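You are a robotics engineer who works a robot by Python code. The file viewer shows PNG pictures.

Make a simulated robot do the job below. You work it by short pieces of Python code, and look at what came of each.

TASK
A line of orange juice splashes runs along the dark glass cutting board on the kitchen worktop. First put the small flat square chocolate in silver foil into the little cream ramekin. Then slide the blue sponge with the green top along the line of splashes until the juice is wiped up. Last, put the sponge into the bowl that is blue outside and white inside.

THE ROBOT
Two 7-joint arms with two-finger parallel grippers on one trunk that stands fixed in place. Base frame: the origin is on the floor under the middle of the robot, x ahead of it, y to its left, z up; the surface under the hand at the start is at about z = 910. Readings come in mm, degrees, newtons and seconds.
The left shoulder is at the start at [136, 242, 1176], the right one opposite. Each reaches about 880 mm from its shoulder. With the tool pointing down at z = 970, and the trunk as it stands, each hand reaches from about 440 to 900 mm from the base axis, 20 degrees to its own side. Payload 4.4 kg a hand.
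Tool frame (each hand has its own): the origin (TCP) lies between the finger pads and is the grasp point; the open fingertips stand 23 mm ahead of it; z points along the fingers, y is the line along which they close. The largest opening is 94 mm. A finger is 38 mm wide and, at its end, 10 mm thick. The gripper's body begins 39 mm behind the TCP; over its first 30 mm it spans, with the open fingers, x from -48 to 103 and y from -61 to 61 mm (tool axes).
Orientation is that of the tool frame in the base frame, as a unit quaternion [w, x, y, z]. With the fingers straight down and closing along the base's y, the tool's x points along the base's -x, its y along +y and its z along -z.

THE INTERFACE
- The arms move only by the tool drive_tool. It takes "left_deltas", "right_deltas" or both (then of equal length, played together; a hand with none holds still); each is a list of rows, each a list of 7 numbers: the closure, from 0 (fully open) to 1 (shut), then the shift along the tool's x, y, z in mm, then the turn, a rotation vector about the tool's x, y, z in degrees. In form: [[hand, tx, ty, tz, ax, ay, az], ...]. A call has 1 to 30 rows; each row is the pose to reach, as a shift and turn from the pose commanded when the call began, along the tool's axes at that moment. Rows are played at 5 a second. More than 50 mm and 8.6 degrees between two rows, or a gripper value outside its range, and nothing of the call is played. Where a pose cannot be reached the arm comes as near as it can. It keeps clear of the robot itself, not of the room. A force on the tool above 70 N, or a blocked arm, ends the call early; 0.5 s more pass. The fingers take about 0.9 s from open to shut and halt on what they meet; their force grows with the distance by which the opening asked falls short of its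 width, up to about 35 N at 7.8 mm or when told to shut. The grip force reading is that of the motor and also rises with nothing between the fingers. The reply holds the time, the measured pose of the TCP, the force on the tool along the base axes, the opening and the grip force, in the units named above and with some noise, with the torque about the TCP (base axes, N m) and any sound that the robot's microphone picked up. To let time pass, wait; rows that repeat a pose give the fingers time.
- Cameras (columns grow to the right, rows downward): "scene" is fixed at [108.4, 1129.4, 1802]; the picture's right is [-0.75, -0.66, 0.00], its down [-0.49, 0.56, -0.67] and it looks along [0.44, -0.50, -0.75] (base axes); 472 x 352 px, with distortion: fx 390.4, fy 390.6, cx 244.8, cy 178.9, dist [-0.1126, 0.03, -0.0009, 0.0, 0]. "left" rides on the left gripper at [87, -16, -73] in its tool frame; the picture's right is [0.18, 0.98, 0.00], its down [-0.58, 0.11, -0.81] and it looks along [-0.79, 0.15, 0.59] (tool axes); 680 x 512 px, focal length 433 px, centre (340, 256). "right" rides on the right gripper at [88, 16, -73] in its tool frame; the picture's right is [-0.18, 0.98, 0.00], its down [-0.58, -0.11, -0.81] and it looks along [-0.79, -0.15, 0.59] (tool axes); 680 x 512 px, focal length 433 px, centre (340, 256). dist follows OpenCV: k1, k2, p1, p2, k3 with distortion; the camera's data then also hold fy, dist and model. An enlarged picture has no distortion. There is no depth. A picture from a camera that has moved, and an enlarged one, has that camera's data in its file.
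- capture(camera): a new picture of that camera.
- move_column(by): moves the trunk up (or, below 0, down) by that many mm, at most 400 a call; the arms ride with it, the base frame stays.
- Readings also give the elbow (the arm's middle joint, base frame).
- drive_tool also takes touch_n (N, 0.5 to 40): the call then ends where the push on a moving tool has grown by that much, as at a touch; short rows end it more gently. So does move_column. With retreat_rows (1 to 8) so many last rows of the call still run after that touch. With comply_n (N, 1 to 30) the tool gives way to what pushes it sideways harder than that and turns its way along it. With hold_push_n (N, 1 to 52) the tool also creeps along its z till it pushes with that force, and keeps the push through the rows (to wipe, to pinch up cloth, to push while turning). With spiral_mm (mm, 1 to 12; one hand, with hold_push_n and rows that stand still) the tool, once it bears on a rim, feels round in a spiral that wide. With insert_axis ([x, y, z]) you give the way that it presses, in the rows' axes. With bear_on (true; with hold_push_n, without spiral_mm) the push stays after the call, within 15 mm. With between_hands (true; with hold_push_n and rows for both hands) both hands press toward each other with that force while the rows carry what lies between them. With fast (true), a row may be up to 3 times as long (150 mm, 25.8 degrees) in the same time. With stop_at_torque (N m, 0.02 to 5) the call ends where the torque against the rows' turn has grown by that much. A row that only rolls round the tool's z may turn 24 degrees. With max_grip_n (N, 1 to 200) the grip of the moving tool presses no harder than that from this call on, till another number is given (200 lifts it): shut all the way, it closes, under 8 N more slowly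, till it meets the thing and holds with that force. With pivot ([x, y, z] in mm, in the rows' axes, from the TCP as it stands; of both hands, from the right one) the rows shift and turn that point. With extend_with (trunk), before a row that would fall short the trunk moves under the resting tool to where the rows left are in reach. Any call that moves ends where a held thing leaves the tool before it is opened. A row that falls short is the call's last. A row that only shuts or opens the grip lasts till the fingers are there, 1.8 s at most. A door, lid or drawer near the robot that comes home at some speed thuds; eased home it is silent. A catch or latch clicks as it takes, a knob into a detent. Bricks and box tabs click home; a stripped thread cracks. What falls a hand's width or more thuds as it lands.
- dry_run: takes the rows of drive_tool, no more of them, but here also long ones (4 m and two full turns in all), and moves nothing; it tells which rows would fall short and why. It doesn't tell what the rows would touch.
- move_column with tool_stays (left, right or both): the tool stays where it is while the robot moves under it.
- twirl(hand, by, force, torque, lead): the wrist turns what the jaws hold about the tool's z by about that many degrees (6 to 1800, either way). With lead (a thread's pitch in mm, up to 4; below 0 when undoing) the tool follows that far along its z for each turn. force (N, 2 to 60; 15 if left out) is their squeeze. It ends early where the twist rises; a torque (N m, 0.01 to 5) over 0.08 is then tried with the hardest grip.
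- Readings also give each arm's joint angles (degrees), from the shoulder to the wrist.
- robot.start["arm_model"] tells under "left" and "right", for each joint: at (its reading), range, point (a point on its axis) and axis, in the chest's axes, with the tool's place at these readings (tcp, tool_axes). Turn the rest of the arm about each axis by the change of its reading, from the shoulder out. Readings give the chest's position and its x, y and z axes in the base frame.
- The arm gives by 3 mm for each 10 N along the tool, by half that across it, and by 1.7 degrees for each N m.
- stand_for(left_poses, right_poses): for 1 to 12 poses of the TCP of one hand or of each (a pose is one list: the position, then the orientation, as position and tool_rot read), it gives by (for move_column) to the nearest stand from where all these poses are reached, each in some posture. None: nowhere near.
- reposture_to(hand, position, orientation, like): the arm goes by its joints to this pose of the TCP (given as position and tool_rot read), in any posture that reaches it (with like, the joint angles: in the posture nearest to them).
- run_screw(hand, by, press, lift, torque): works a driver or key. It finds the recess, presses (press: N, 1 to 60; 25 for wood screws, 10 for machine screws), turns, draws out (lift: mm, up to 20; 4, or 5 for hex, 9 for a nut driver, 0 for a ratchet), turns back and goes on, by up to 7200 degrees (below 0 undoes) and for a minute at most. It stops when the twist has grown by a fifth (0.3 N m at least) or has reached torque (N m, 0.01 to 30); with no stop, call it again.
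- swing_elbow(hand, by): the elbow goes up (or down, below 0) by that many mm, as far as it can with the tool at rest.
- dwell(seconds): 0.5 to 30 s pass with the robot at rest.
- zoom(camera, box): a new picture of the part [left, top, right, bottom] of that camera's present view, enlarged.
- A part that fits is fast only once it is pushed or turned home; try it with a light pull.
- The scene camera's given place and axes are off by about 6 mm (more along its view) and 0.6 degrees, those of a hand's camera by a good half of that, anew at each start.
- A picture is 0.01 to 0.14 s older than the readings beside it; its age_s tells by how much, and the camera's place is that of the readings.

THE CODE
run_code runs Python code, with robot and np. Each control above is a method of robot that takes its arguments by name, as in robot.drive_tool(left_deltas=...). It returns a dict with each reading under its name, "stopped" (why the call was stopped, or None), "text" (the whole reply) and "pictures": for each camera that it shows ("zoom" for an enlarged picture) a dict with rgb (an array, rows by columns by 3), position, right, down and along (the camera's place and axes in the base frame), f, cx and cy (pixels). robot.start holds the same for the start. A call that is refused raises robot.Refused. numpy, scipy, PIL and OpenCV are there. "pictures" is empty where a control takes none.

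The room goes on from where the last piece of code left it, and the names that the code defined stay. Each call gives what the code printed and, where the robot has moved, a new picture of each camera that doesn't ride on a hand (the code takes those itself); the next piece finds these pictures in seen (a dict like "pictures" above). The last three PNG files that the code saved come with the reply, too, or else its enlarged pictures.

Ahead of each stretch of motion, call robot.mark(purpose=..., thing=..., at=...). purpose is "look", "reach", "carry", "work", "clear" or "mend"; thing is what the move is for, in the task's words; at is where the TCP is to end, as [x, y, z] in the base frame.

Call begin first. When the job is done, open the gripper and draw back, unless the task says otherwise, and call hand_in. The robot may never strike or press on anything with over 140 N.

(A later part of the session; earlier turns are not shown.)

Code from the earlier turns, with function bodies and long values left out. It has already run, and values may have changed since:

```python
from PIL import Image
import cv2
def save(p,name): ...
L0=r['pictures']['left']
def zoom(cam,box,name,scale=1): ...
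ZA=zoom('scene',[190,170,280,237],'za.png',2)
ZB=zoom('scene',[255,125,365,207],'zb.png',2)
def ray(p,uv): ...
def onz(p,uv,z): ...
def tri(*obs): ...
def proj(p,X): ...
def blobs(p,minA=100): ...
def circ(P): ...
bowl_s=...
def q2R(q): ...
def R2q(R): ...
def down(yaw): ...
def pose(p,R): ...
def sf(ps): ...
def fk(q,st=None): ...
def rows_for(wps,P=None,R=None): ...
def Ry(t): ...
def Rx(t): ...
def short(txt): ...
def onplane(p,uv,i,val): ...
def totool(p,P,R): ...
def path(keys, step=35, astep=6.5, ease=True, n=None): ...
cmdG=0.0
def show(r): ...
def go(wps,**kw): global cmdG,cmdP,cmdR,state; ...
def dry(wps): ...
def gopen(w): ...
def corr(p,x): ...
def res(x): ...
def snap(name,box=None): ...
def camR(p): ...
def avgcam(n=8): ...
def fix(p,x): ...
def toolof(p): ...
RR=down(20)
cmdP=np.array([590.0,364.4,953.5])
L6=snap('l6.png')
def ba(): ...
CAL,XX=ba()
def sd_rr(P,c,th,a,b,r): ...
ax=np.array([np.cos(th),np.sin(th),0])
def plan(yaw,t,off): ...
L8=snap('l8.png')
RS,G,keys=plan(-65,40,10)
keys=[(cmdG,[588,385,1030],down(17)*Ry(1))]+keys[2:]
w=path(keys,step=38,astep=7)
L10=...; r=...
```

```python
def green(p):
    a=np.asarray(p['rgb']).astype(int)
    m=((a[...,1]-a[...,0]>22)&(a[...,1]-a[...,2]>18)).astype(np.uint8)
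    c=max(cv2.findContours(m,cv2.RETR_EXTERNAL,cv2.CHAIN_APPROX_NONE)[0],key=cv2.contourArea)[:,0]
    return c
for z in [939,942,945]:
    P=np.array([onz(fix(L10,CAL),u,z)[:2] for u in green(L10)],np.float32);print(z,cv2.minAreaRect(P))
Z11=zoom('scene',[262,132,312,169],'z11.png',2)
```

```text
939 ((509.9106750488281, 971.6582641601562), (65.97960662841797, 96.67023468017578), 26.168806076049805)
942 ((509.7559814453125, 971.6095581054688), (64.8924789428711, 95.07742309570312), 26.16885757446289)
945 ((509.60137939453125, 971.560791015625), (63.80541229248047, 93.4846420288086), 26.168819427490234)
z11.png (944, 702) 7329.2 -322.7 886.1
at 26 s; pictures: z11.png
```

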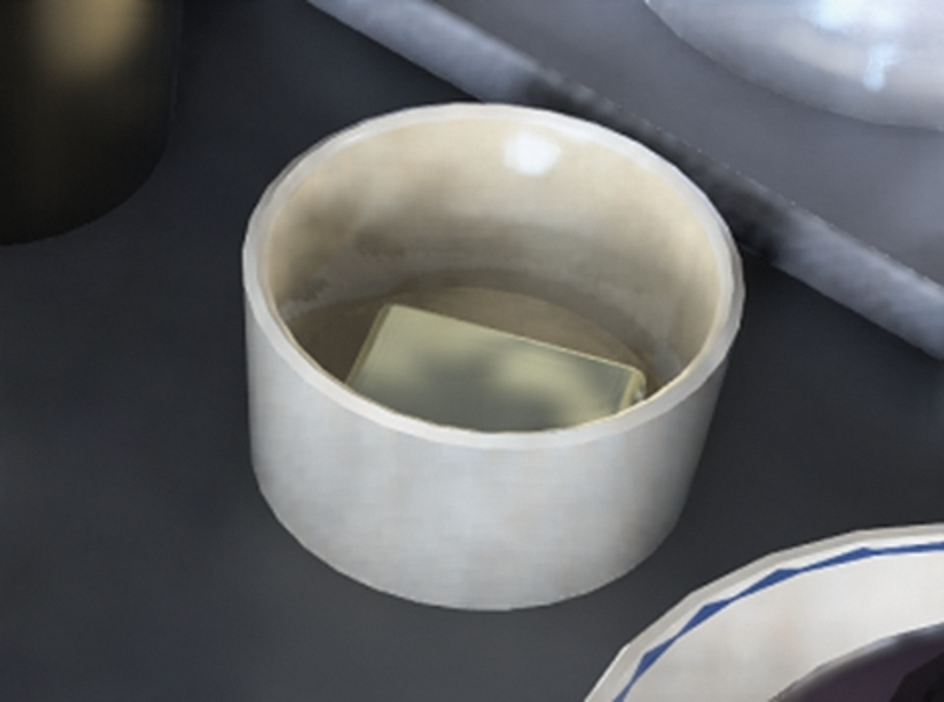

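```python
cmdP=np.array([519.0,956.0,1010.0]);SC=np.array([510,971.2,0])
RS=down(-64.3)*Ry(40);G=SC-10*ax+[0,0,950.8]
robot.mark(purpose='reach',thing='blue sponge with the green top',at=[float(x) for x in G])
w=path([(gopen(86),G,RS)],step=20)
if 'every' in dry(w):
    r=go(w)
    if not r['stopped'] and np.linalg.norm(np.array(r['left_position'])-G)<4 and abs(r['left_ft_force'][2])<3:
        r=go([(1,G,RS)],max_grip_n=20)
    L11=snap('l11.png');print(toolof(L11)[0],cmdP)
    Z12=zoom('scene',[118,262,208,330],'z12.png',2)
```

```text
5 every row is in reach
t: 27.3
left_position: [515.6, 961.8, 950.3]
left_tool_rot: [-0.291, 0.501, 0.795, 0.182]
left_ft_force: [-0.9, -0.2, -0.1]
left_ft_torque: [-0.03, 0.01, -0.01]
left_opening: 87.2
left_finger_force: 0.0
left_joint angles: [73.9, 91.3, -58.0, 21.4, 69.7, -71.3, -106.6]
left_elbow: [359.7, 581.3, 1088.7]

chest [166.5, -0.2, 1093.4] stopped None rot err [ 0.1  0.2 -0.1]
t: 32.4
left_position: [514.7, 961.6, 953.0]
left_tool_rot: [-0.289, 0.499, 0.796, 0.184]
left_ft_force: [-0.3, 0.5, 4.1]
left_mean force: [0.13, 0.07, 1.78]
left_ft_torque: [-0.01, -0.02, 0.0]
left_opening: 28.8
left_finger_force: 13.6
left_joint angles: [73.7, 91.6, -57.6, 21.7, 69.7, -71.3, -106.3]
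left_elbow: [359.3, 586.4, 1089.0]

chest [165.5, -0.8, 1092.3] stopped None rot err [ 0.2 -0.2  0. ]
[514.9 961.9 952.1] [514.4 962.2 950.8]
z12.png (944, 702) 3805.2 1289.3 -814.9
at 32 s; pictures: scene, l11.png, z12.png
```

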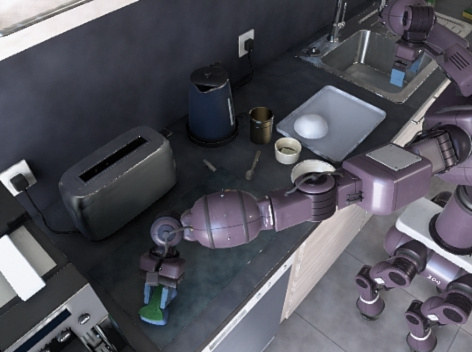

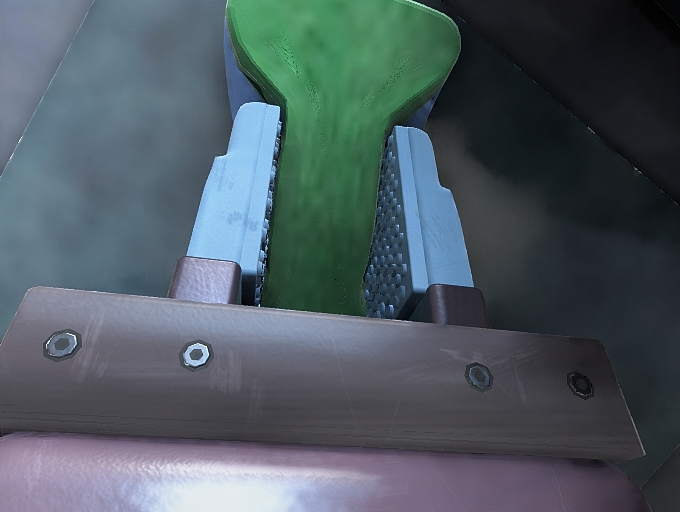

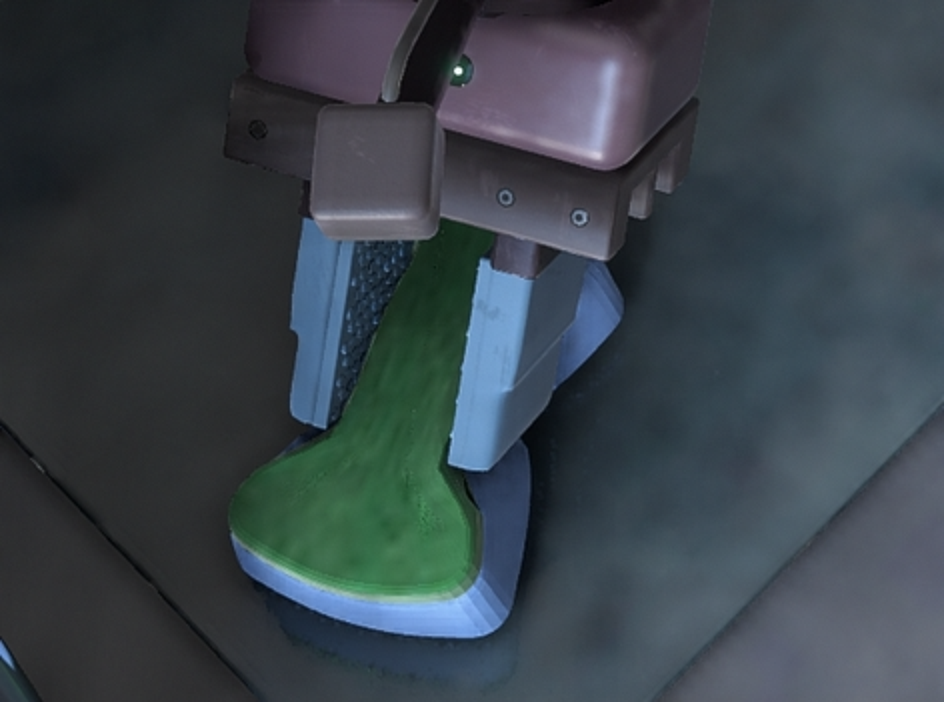

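```python
gS=gopen(37)
yw=-73;RW=down(yw)*Ry(40);axw=np.array([np.cos(np.radians(yw+180)),np.sin(np.radians(yw+180)),0])
A=np.array([608.5,772,949.0])-10*axw;print(A)
robot.mark(purpose='carry',thing='blue sponge with the green top',at=[float(x) for x in A])
w=path([(gS,G+[3,-7,18],RS),(gS,(G+A)/2+[0,0,34],down(-68.5)*Ry(40)),(gS,A+[-3,7,20],RW),(gS,A,RW)],step=28)
w=[(gS,p,R) for g,p,R in w]
if 'every' in dry(w):
    r=go(w)
    L12=snap('l12.png');print(toolof(L12)[0],cmdP)
    Z13=zoom('scene',[145,185,245,260],'z13.png',2)
```

```text
[611.4 762.4 949. ]
11 every row is in reach
t: 35.6
left_position: [611.6, 762.0, 950.3]
left_tool_rot: [-0.276, 0.559, 0.754, 0.205]
left_ft_force: [-0.3, 1.3, 5.0]
left_ft_torque: [0.03, 0.02, 0.04]
left_opening: 39.1
left_finger_force: 9.2
left_joint angles: [73.1, 103.8, -58.2, 76.4, 66.9, -85.7, -72.5]
left_elbow: [311.9, 595.5, 1151.4]

chest [165.8, -0.8, 1091.8] stopped None rot err [ 0.2  0.  -0.1]
[612.3 763.  949. ] [611.4 762.4 949. ]
z13.png (944, 702) 3602.2 937.9 -55.9
at 36 s; pictures: scene, l12.png, z13.png
```

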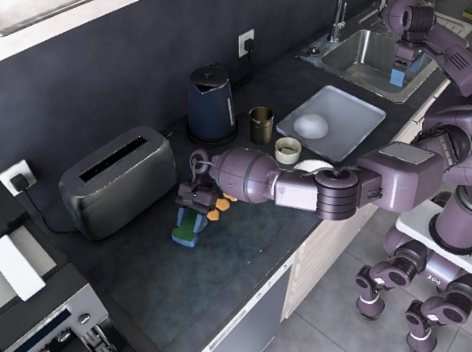

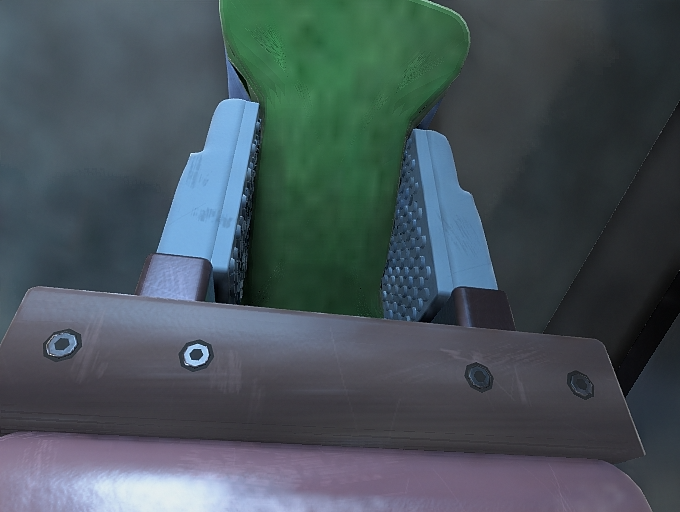

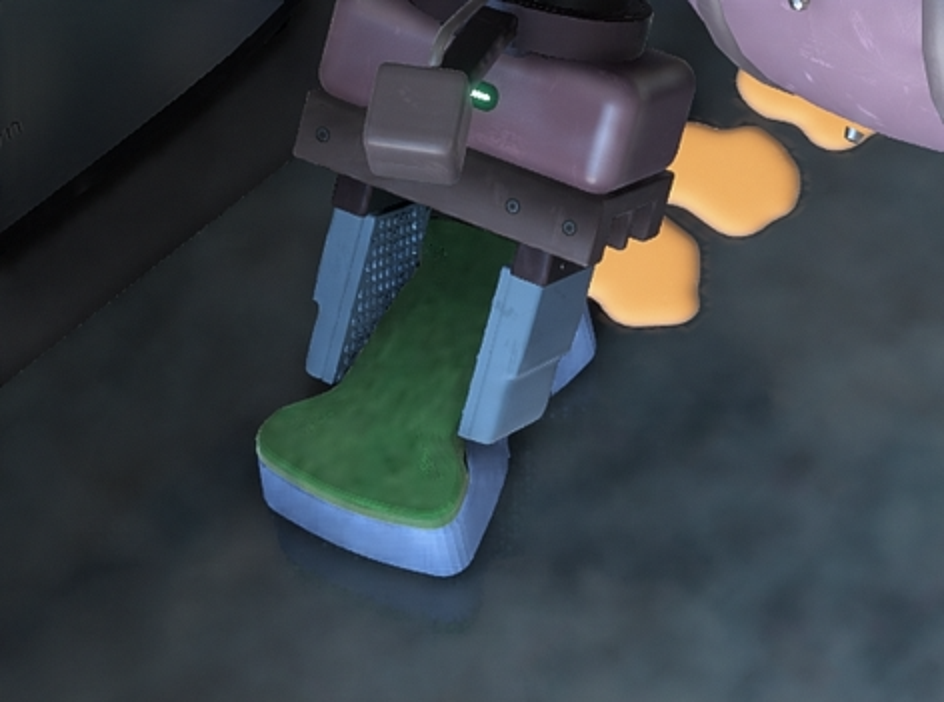

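```python
print('spoon tip',onz(fix(L0,CAL),(337,96),915))
B=A.copy();B[1]=586
robot.mark(purpose='work',thing='line of orange juice splashes',at=[float(x) for x in B])
w=path([(gS,B,RW)],step=10)
if 'every' in dry(w):
    r=go(w)
    L13=snap('l13.png');print(toolof(L13)[0],cmdP)
    Z14=zoom('scene',[180,165,270,232],'z14.png',2)
```

```text
spoon tip [617.6 532.7 915. ]
20 every row is in reach
t: 39.8
left_position: [611.1, 585.0, 950.0]
left_tool_rot: [-0.276, 0.559, 0.755, 0.205]
left_ft_force: [-0.8, 1.7, 5.3]
left_ft_torque: [0.05, -0.02, 0.0]
left_opening: 39.0
left_finger_force: 9.0
left_joint angles: [74.9, 102.2, -52.6, 103.3, 67.9, -103.7, -49.2]
left_elbow: [318.6, 590.6, 1145.6]

chest [165.8, -0.6, 1091.8] stopped None rot err [ 0.2  0.  -0.1]
[610.5 585.7 949.6] [611.4 586.  949. ]
z14.png (944, 702) 4069.6 680.5 145.5
at 40 s; pictures: scene, l13.png, z14.png
```

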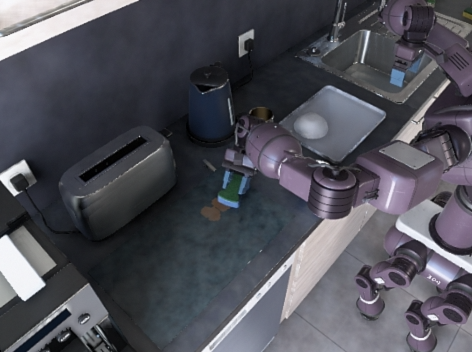

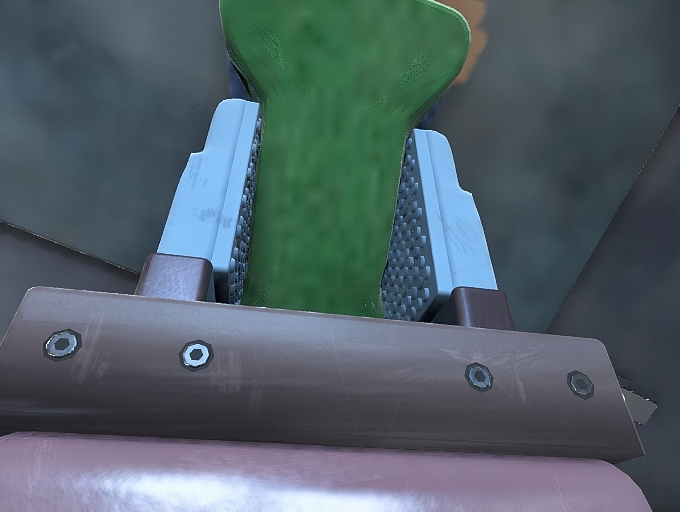

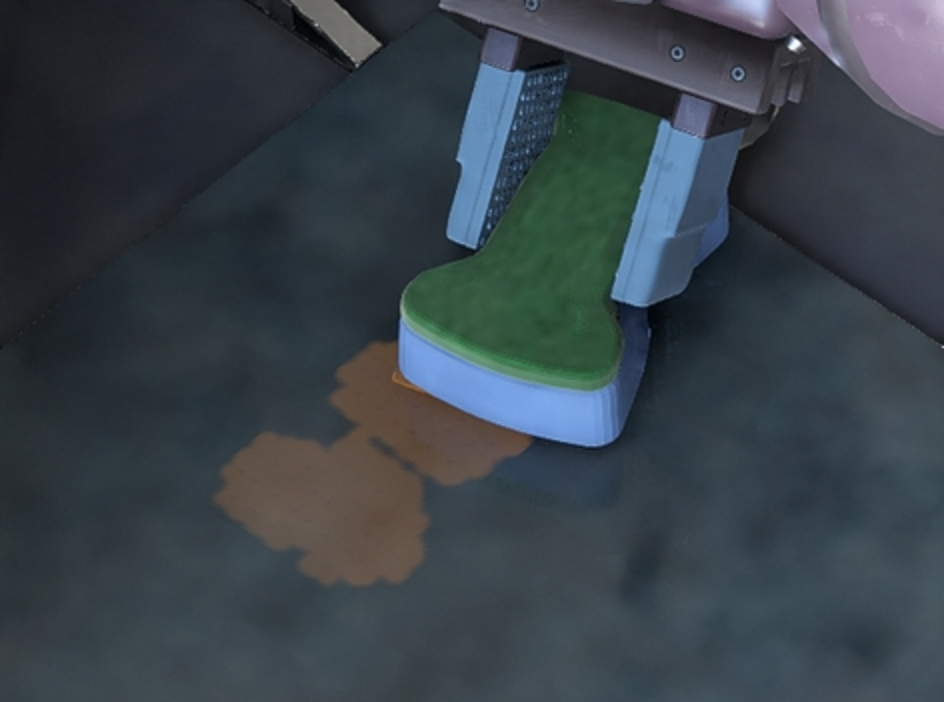

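```python
A2=A+[0,0,-1]
robot.mark(purpose='work',thing='line of orange juice splashes',at=[float(x) for x in A2])
w=path([(gS,A2,RW)],step=10);w=[(g,np.array([p[0],p[1],A2[2]]),R) for g,p,R in w]
r=go(w)
L14=snap('l14.png');print(toolof(L14)[0],cmdP)
Z15=zoom('scene',[165,180,255,247],'z15.png',2)
```

```text
t: 44.2
left_position: [612.0, 759.9, 949.5]
left_tool_rot: [-0.276, 0.56, 0.754, 0.204]
left_ft_force: [0.2, -1.8, 4.8]
left_ft_torque: [-0.04, -0.02, -0.02]
left_opening: 39.0
left_finger_force: 9.0
left_joint angles: [69.2, 103.7, -53.6, 76.7, 66.6, -86.3, -72.5]
left_elbow: [309.9, 592.8, 1147.6]

chest [165.9, -0.9, 1091.8] stopped None rot err [ 0.1  0.1 -0.2]
[612.1 760.  949.7] [611.4 762.4 948. ]
z15.png (944, 702) 4048.4 836.3 -10.7
at 44 s; pictures: scene, l14.png, z15.png
```

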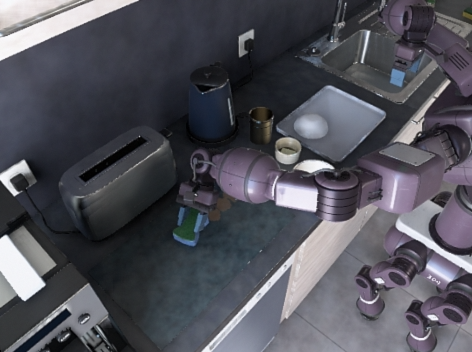

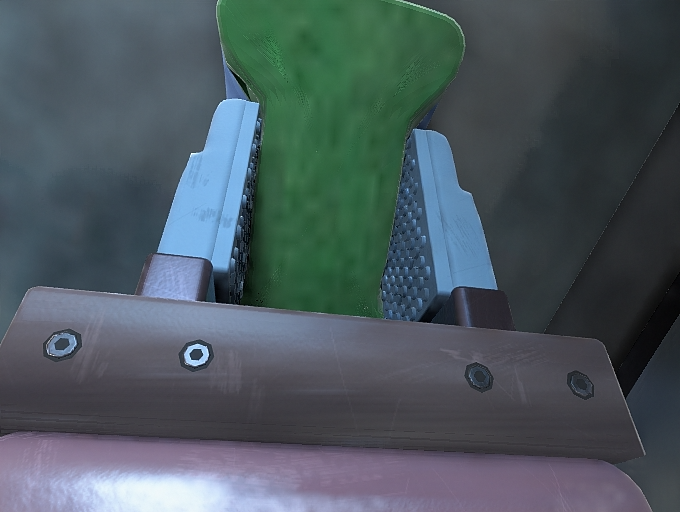

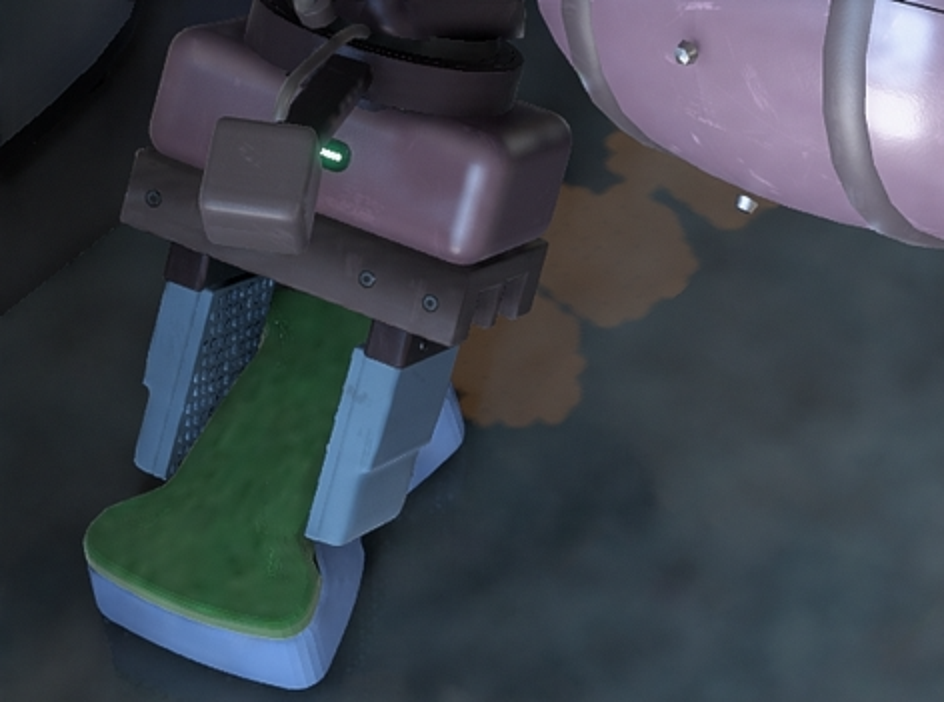

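```python
def ortho(p,x0=550,x1=670,y0=550,y1=750,s=4,z=914):
    q=fix(p,CAL);ys,xs=np.meshgrid(np.arange(y1,y0,-1/s),np.arange(x1,x0,-1/s))
    V=np.stack([xs,ys,np.full_like(xs,z)],-1)-q['position'];d=V@q['along']
    return cv2.remap(np.asarray(p['rgb']).astype(np.uint8),(q['cx']+q['f']*(V@q['right'])/d).astype(np.float32),(q['cy']+q['f']*(V@q['down'])/d).astype(np.float32),cv2.INTER_LINEAR)
def col(p,X):
    u,v=proj(fix(p,CAL),X).astype(int);return np.asarray(p['rgb'])[v-8:v+8,u-8:u+8].reshape(-1,3).mean(0)
B2=B+[1,0,-1.5]
robot.mark(purpose='work',thing='line of orange juice splashes',at=[float(x) for x in B2])
w=path([(gS,B2,RW)],step=10);w=[(g,np.array([B2[0],p[1],B2[2]]),R) for g,p,R in w]
r=go(w)
Z16=zoom('scene',[180,165,270,232],'z16.png',2)
for p in [ZA,Z14,Z15,Z16]: print(col(p,[597,695,914]),col(p,[565,700,914]))
Image.fromarray(np.vstack([ortho(p) for p in (Z14,Z16)])).save('o.png')
```

```text
t: 48.5
left_position: [612.1, 587.0, 949.0]
left_tool_rot: [-0.277, 0.558, 0.755, 0.207]
left_ft_force: [0.5, 2.4, 5.7]
left_ft_torque: [0.08, -0.02, -0.01]
left_opening: 39.0
left_finger_force: 9.7
left_joint angles: [75.6, 101.9, -53.6, 103.0, 67.7, -103.6, -49.2]
left_elbow: [320.0, 591.2, 1148.4]

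chest [165.1, -0.5, 1092.7] stopped None rot err [ 0.5 -0.1 -0. ]
z16.png (944, 702) 4069.6 680.5 145.5
[226.6 164.7  93.5] [59.2 68.6 75.5]
[97.3 81.9 71.4] [60.2 70.  77.3]
[73.3 63.2 57. ] [41.1 51.7 59.8]
[73.9 73.5 74.2] [61.3 71.2 78.5]
at 49 s; pictures: scene, z16.png, o.png
```

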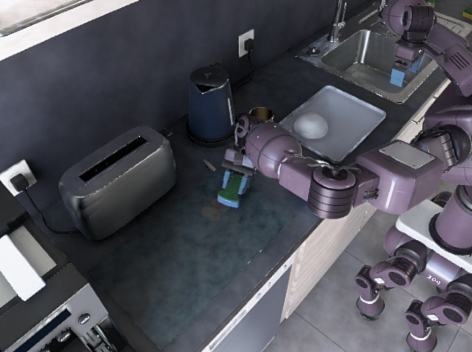

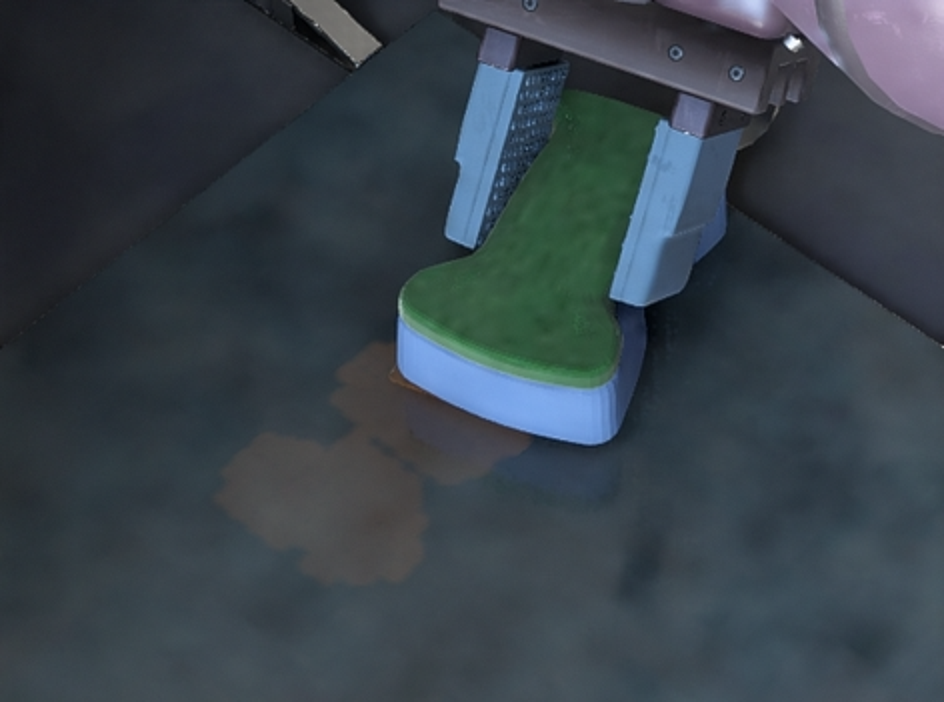

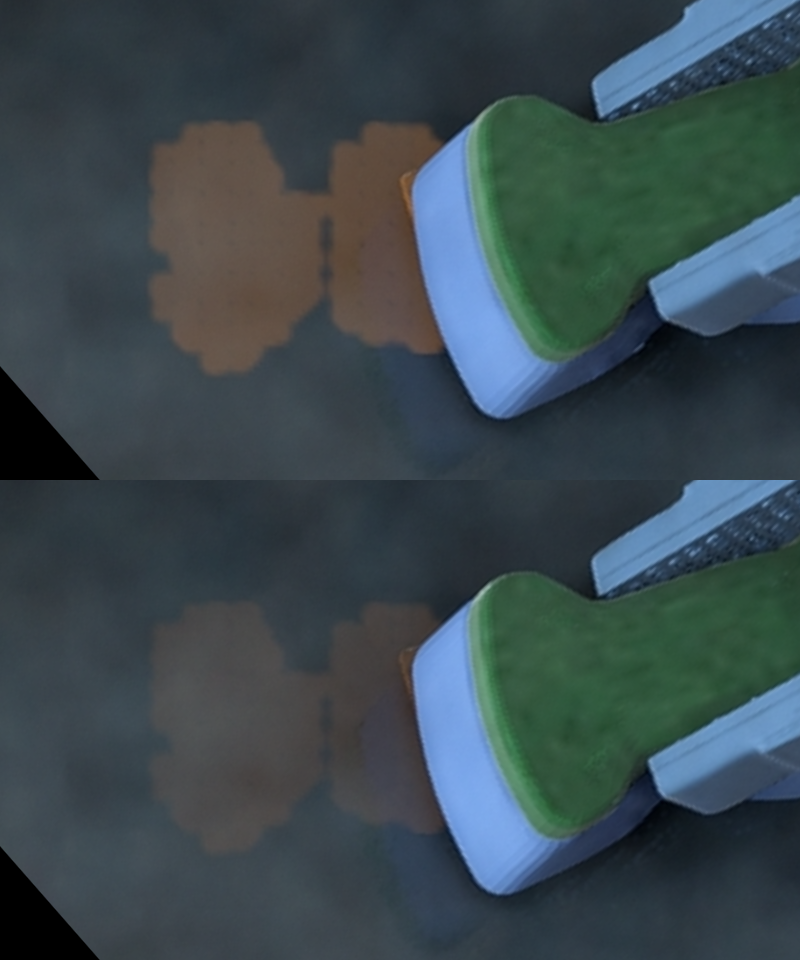

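```python
def stroke(y,z=947.0,x=612.0,step=11):
    T=np.array([x,y,z]);robot.mark(purpose='work',thing='line of orange juice splashes',at=[float(v) for v in T])
    w=path([(gS,T,RW)],step=step);w=[(g,np.array([x,p[1],z]),R) for g,p,R in w]
    return go(w)
pics=[]
for i,y in enumerate([762,586,762]):
    r=stroke(y)
    if r['stopped']: break
    p=zoom('scene',[180,165,270,232],f'z17_{i}.png',2);pics.append(p)
    print(col(p,[597,695,914]),col(p,[565,700,914]))
```

```text
t: 52.7
left_position: [611.4, 759.5, 949.2]
left_tool_rot: [-0.275, 0.558, 0.755, 0.204]
left_ft_force: [0.7, -1.7, 6.0]
left_ft_torque: [-0.01, 0.03, 0.01]
left_opening: 39.0
left_finger_force: 9.0
left_joint angles: [69.9, 103.3, -54.6, 76.4, 66.5, -86.2, -72.5]
left_elbow: [309.0, 595.4, 1147.8]

chest [165.1, -0.9, 1092.7] stopped None rot err [ 0.1 -0.   0. ]
z17_0.png (944, 702) 4069.6 680.5 145.5
[48.3 49.6 51.6] [36.9 46.8 53.9]
t: 56.7
left_position: [611.1, 585.7, 948.3]
left_tool_rot: [-0.277, 0.557, 0.755, 0.207]
left_ft_force: [-1.3, 3.9, 6.6]
left_ft_torque: [0.06, -0.04, 0.0]
left_opening: 39.1
left_finger_force: 9.5
left_joint angles: [76.3, 101.9, -54.6, 102.9, 67.8, -103.3, -49.1]
left_elbow: [320.4, 594.0, 1144.7]

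chest [165.2, -0.9, 1092.2] stopped None rot err [ 0.5 -0.1  0.1]
z17_1.png (944, 702) 4069.6 680.5 145.5
[61.9 69.5 74.7] [61.7 71.5 78.8]
t: 60.7
left_position: [612.4, 760.5, 948.7]
left_tool_rot: [-0.277, 0.559, 0.755, 0.204]
left_ft_force: [-1.3, -2.2, 5.0]
left_ft_torque: [0.01, 0.01, -0.01]
left_opening: 39.0
left_finger_force: 8.9
left_joint angles: [70.7, 103.3, -55.5, 76.4, 66.6, -86.2, -72.4]
left_elbow: [309.5, 595.5, 1150.2]

chest [165.3, -1.2, 1092.1] stopped None rot err [0.2 0.2 0. ]
z17_2.png (944, 702) 4069.6 680.5 145.5
[42.8 47.7 51.6] [36.8 46.8 54.2]
at 61 s; pictures: scene, z17_0.png, z17_1.png, z17_2.png
```

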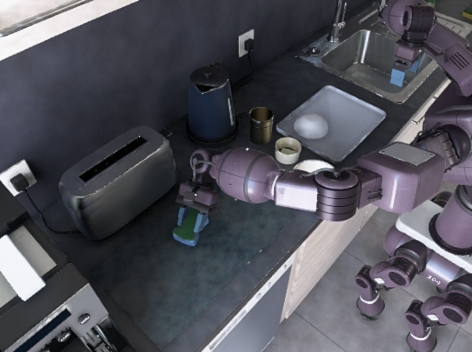

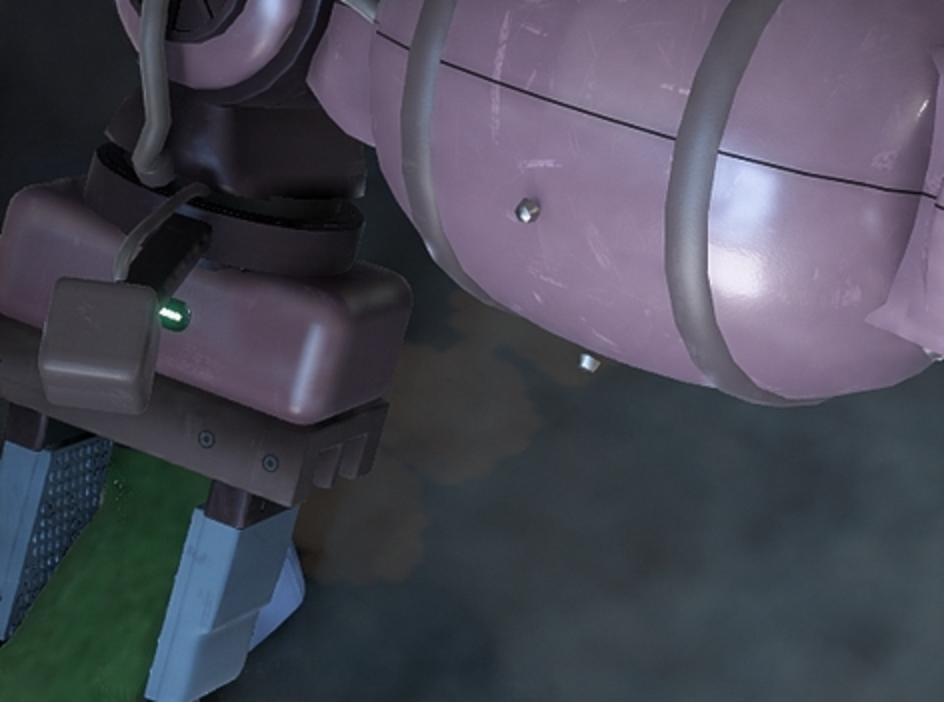

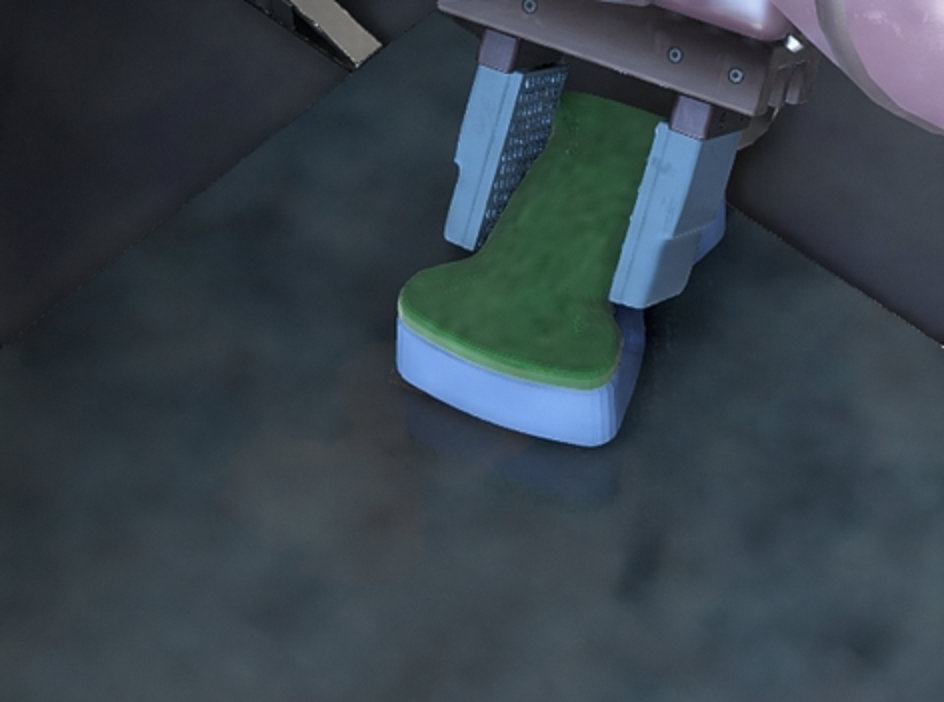

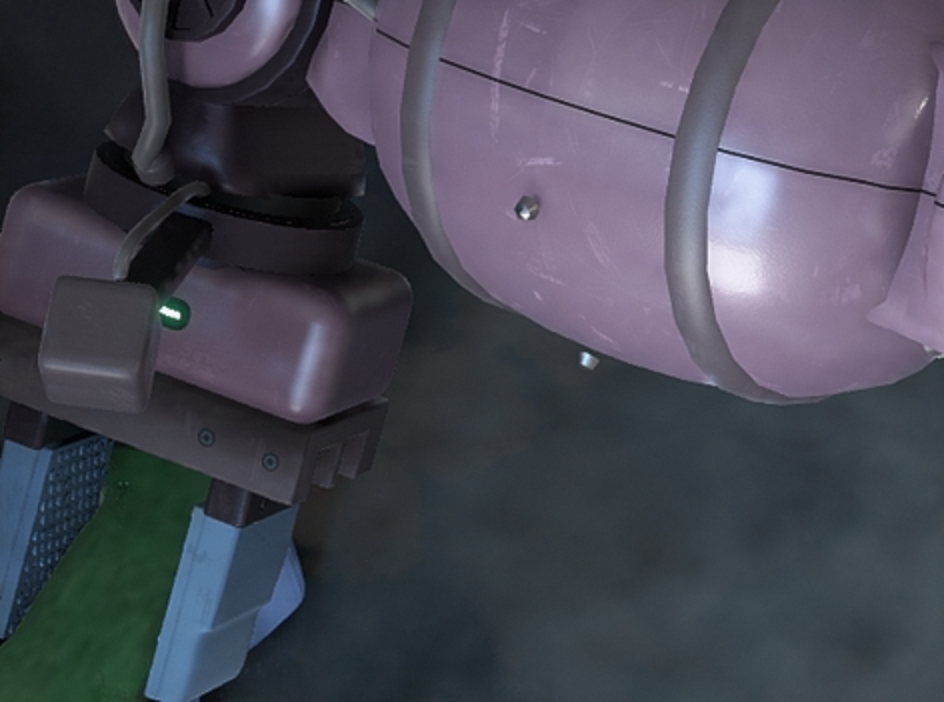

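```python
r=stroke(586)
p=zoom('scene',[180,165,270,232],'z18.png',2);pics.append(p)
print(col(p,[597,695,914]),col(p,[565,700,914]))
def rb(p):
    o=ortho(p).astype(np.float32);d=cv2.GaussianBlur(o[...,0]-o[...,2],(0,0),3);return np.clip((d+25)*8,0,255).astype(np.uint8)
Image.fromarray(np.vstack([rb(pics[1]),rb(pics[3])])).save('o.png')
ZB2=zoom('scene',[275,140,365,215],'zb2.png',2)
```

```text
t: 64.6
left_position: [610.7, 586.0, 949.2]
left_tool_rot: [-0.277, 0.558, 0.755, 0.207]
left_ft_force: [-0.9, 3.4, 7.3]
left_ft_torque: [0.09, 0.0, -0.01]
left_opening: 39.1
left_finger_force: 9.2
left_joint angles: [76.9, 102.0, -55.1, 103.1, 67.9, -103.3, -49.0]
left_elbow: [318.8, 594.4, 1149.2]

chest [165.6, -0.9, 1091.7] stopped None rot err [ 0.5 -0.1 -0. ]
z18.png (944, 702) 4069.6 680.5 145.5
[61.4 69.3 75.1] [61.7 71.4 79.1]
zb2.png (944, 702) 3610.4 -230.1 364.1
at 65 s; pictures: scene, z18.png, o.png, zb2.png
```

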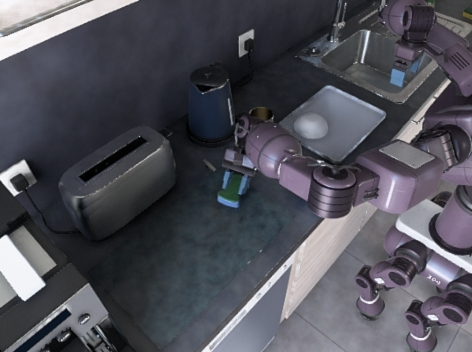

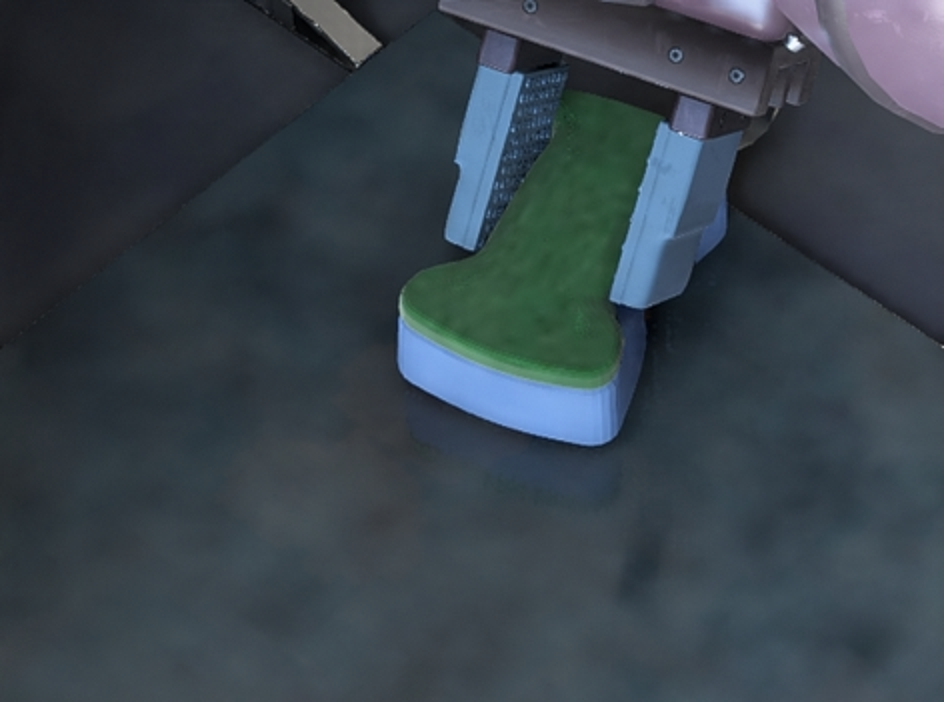

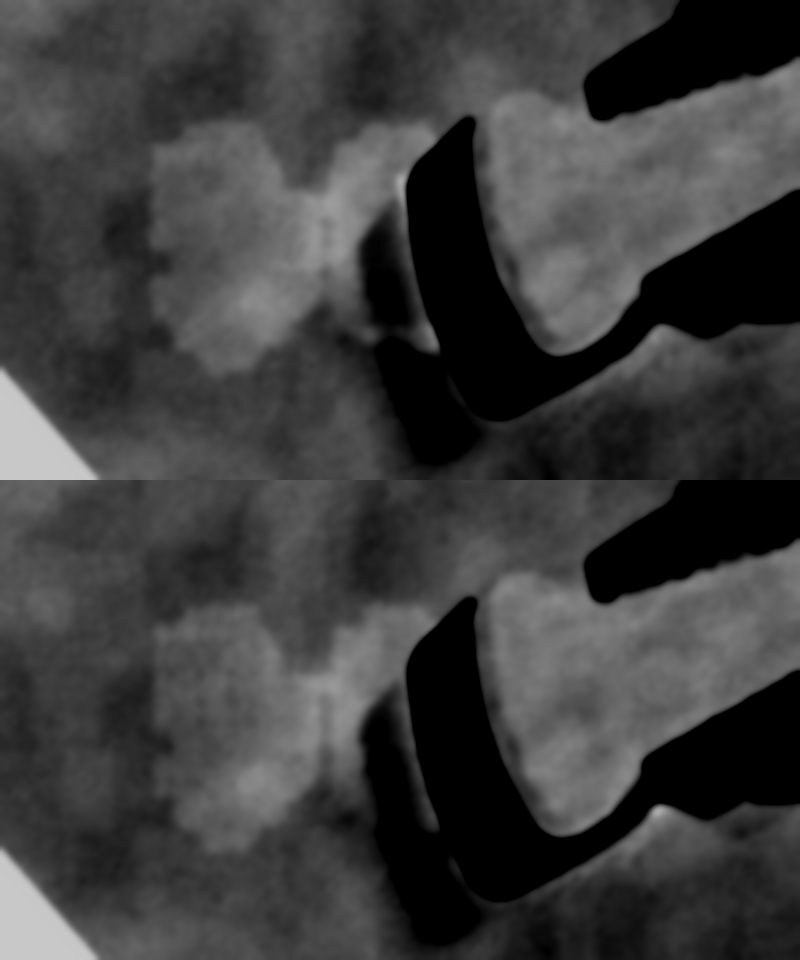

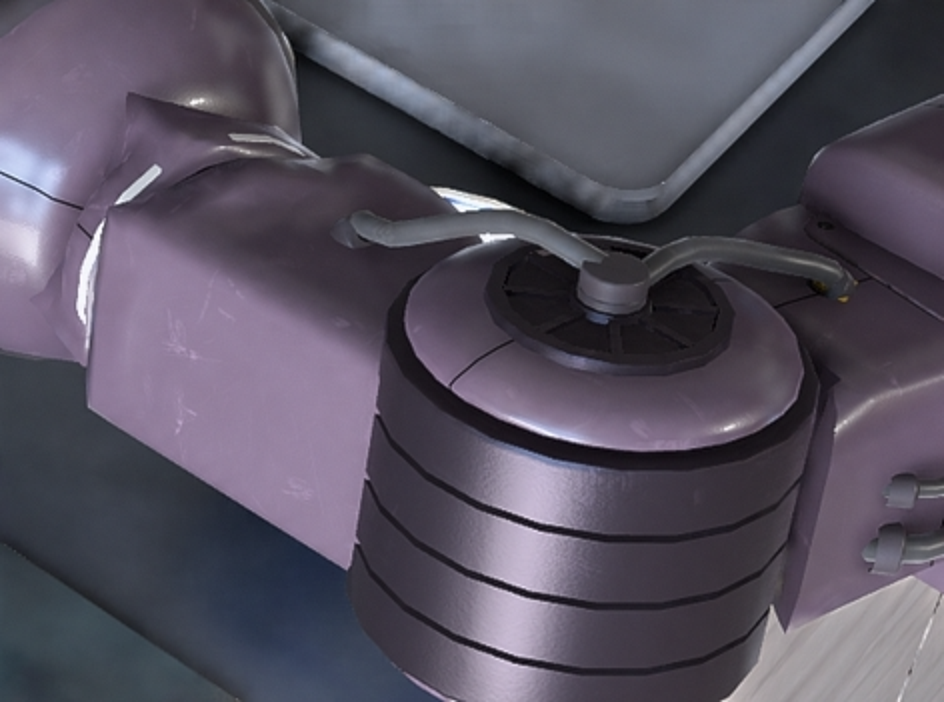

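```python
BC=np.array([440.3,434.8])
sil=np.array(bowl_s[:8]+[(668,575),(660,590),(630,621),(580,648),(530,657),(490,654),(440,641),(390,614),(350,580),(332,548),(324,505),(313,470)],np.float32)
Zb=fix(ZB,CAL)
for z in range(910,971,10):
    for rr in np.arange(70,20,-.5):
        pts=[proj(Zb,[BC[0]+rr*np.cos(a),BC[1]+rr*np.sin(a),z]) for a in np.linspace(0,6.28,60)]
        if all(cv2.pointPolygonTest(sil,(float(u),float(v)),True)>-1.5 for u,v in pts): print(z,rr);break
RB=down(-55)*Ry(27)
cs_tool=RS.inv().apply(np.array([510,971.2,928.5])-G);print(cs_tool,RB.apply(cs_tool))
T=np.r_[BC,0]-RB.apply(cs_tool);T[2]=1035;print(T)
keys=[(gS,cmdP+[-5,0,35],RW),(gS,[550,545,1045],down(-66)*Ry(35)),(gS,T+[18,18,18],down(-57)*Ry(28)),(gS,T,RB)]
w=path(keys,step=30)
dry(w+[(gS,T-[0,0,35],RB),(gS,T-[0,0,70],RB),(gS,T+[0,0,20],RB),(gS,T+[0,0,100],RB)])
```

```text
910 37.0
920 45.0
930 53.0
940 60.0
950 62.5
960 65.0
970 67.5
[-6.7 -0.1 23.5] [ -2.8   3.8 -24. ]
[ 443.1  431.  1035. ]
16 every row is in reach
at 65 s; pictures: scene
```

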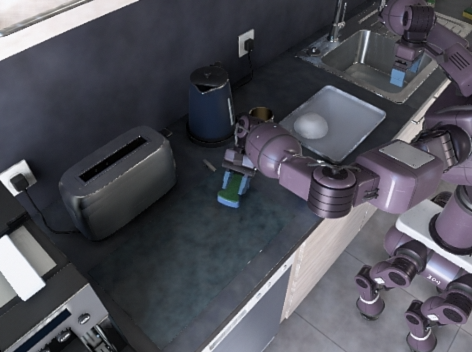

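```python
T[2]=1038
keys=[(gS,cmdP+[-5,0,35],RW),(gS,[552,547,1050],down(-66)*Ry(35)),(gS,T+[18,18,18],down(-57)*Ry(28)),(gS,T,RB)]
w=path(keys,step=30)
robot.mark(purpose='carry',thing='blue sponge with the green top',at=[443,431,976])
if 'every' in dry(w):
    r=go(w)
    L19=snap('l19.png');print(toolof(L19)[0],cmdP)
    Z19=zoom('scene',[180,165,270,232],'z19.png',2)
    Image.fromarray(rb(Z19)).save('o.png')
```

```text
12 every row is in reach
t: 67.5
left_position: [442.4, 429.7, 1038.1]
left_tool_rot: [-0.21, 0.449, 0.862, 0.108]
left_ft_force: [0.2, -0.3, 0.0]
left_ft_torque: [-0.01, 0.02, 0.0]
left_opening: 39.0
left_finger_force: 8.0
left_joint angles: [85.6, 122.7, -48.8, 138.0, 106.8, -105.0, -12.1]
left_elbow: [216.3, 584.8, 1240.0]

chest [165.7, -0.7, 1092.0] stopped None rot err [0.2 0.3 0. ]
[ 441.9  429.7 1036.8] [ 443.1  431.  1038. ]
z19.png (944, 702) 4069.6 680.5 145.5
at 67 s; pictures: scene, l19.png, z19.png, o.png
```

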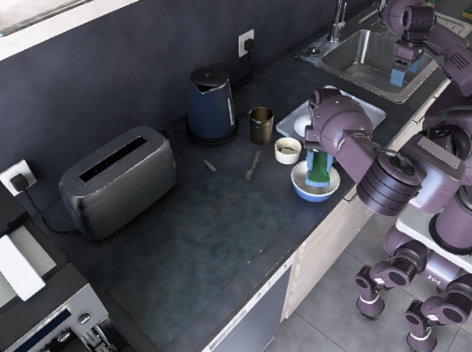

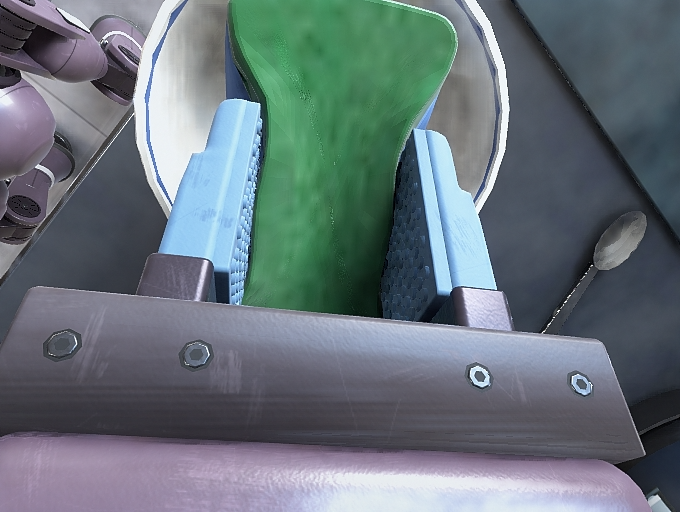

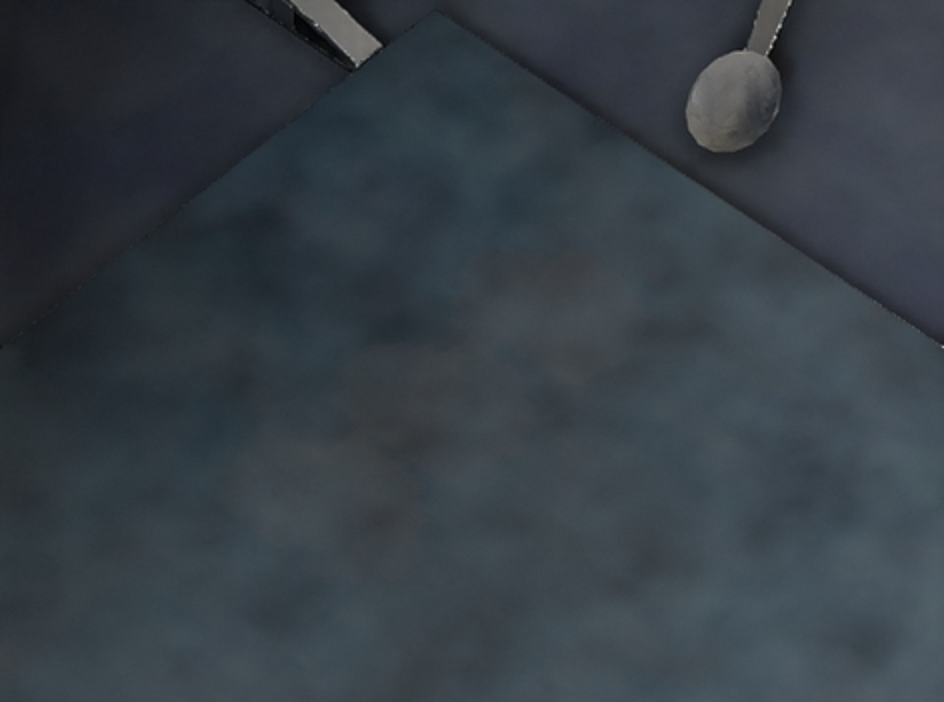

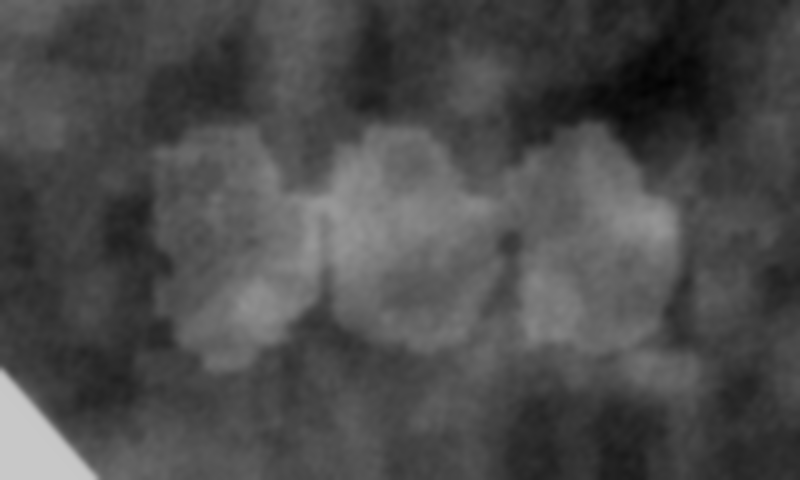

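```python
rim=[(163,1),(143,45),(134,100),(137,145),(150,187),(167,218),(478,1),(500,50),(509,105),(505,150),(492,192),(479,212)]
for z in (970,975,980): print(z,circ([onz(fix(L19,CAL),u,z) for u in rim]))
c,rr,_=circ([onz(fix(L19,CAL),u,975) for u in rim])
cmdP=np.array([442.3,429.9,1037.6])
if np.linalg.norm(c-BC)<6:
    T2=np.r_[(c+BC)/2,0]-RB.apply(cs_tool)
    robot.mark(purpose='carry',thing='blue sponge with the green top',at=[float(T2[0]),float(T2[1]),976])
    r=go([(gS,np.array([T2[0],T2[1],z]),RB) for z in (1028,1016,1004,994,986,980,976)],touch_n=2.5)
    L20=snap('l20.png');print(toolof(L20)[0],cmdP)
    Z20=zoom('scene',[275,140,365,215],'z20.png',2)
```

```text
970 (array([440. , 437.3]), np.float64(72.3), np.float64(0.23))
975 (array([439. , 437.9]), np.float64(70.2), np.float64(0.22))
980 (array([438. , 438.6]), np.float64(68.0), np.float64(0.22))
t: 70.9
left_position: [442.2, 432.9, 977.4]
left_tool_rot: [-0.21, 0.45, 0.861, 0.107]
left_ft_force: [-0.6, -0.3, 2.2]
left_ft_torque: [0.05, 0.0, -0.01]
left_opening: 38.8
left_finger_force: 8.0
left_joint angles: [79.7, 120.0, -53.9, 139.7, 98.9, -97.4, -9.0]
left_elbow: [235.0, 586.7, 1230.0]

chest [165.6, -0.8, 1092.0] stopped stopped in row 7 (left hand): the force on the tool changed by as much as was asked; the commanded pose now lies on the row's line, as far along as the tool got rot err [ 0.1  0.4 -0.1]
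[443.6 431.9 976. ] [442.2 432.9 977.4]
z20.png (944, 702) 3610.4 -230.1 364.1
at 71 s; pictures: scene, l20.png, z20.png
```

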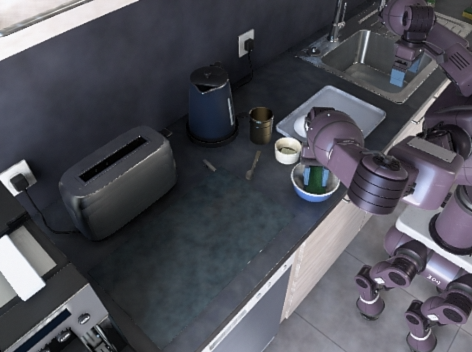

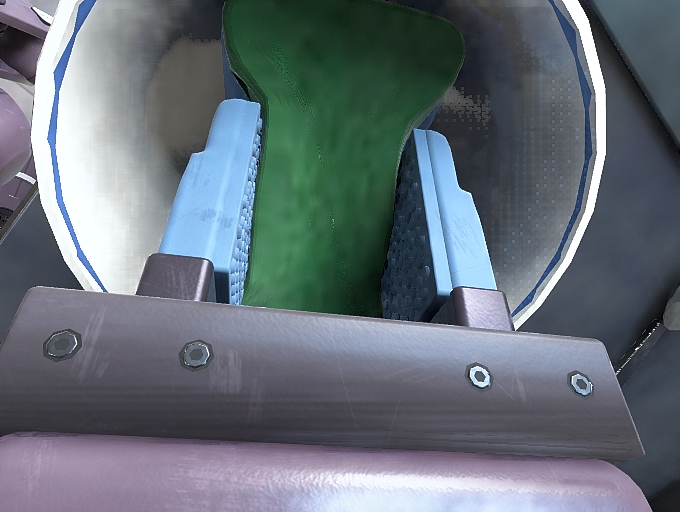

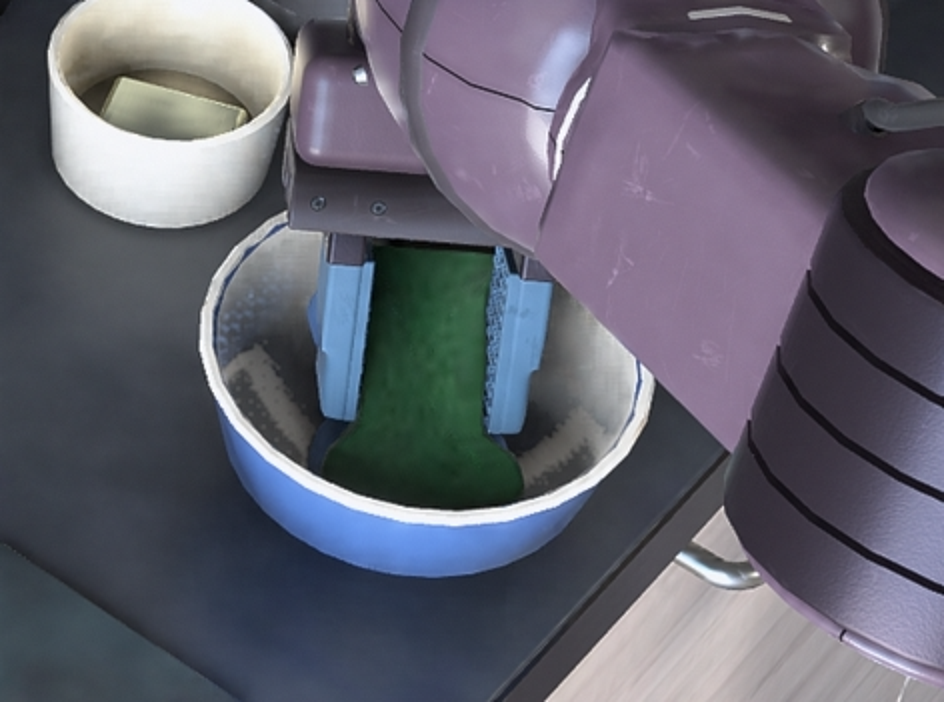

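```python
cmdR=RB
robot.mark(purpose='clear',thing='blue sponge with the green top',at=[465,425,1110])
r=go([(gopen(72),cmdP.copy(),RB)])
L21=snap('l21.png');Z21=zoom('scene',[275,140,365,215],'z21.png',2)
```

```text
t: 71.9
left_position: [442.2, 433.1, 976.6]
left_tool_rot: [-0.21, 0.45, 0.861, 0.107]
left_ft_force: [-0.1, -0.3, -0.5]
left_mean force: [0.53, -0.22, 0.88]
left_ft_torque: [-0.01, -0.01, 0.0]
left_opening: 72.0
left_finger_force: 0.0
left_joint angles: [79.6, 120.2, -54.1, 139.8, 98.7, -97.2, -9.0]
left_elbow: [230.3, 582.4, 1231.1]

chest [165.6, -0.7, 1092.0] stopped None rot err [ 0.1  0.4 -0.1]
z21.png (944, 702) 3610.4 -230.1 364.1
at 72 s; pictures: scene, l21.png, z21.png
```

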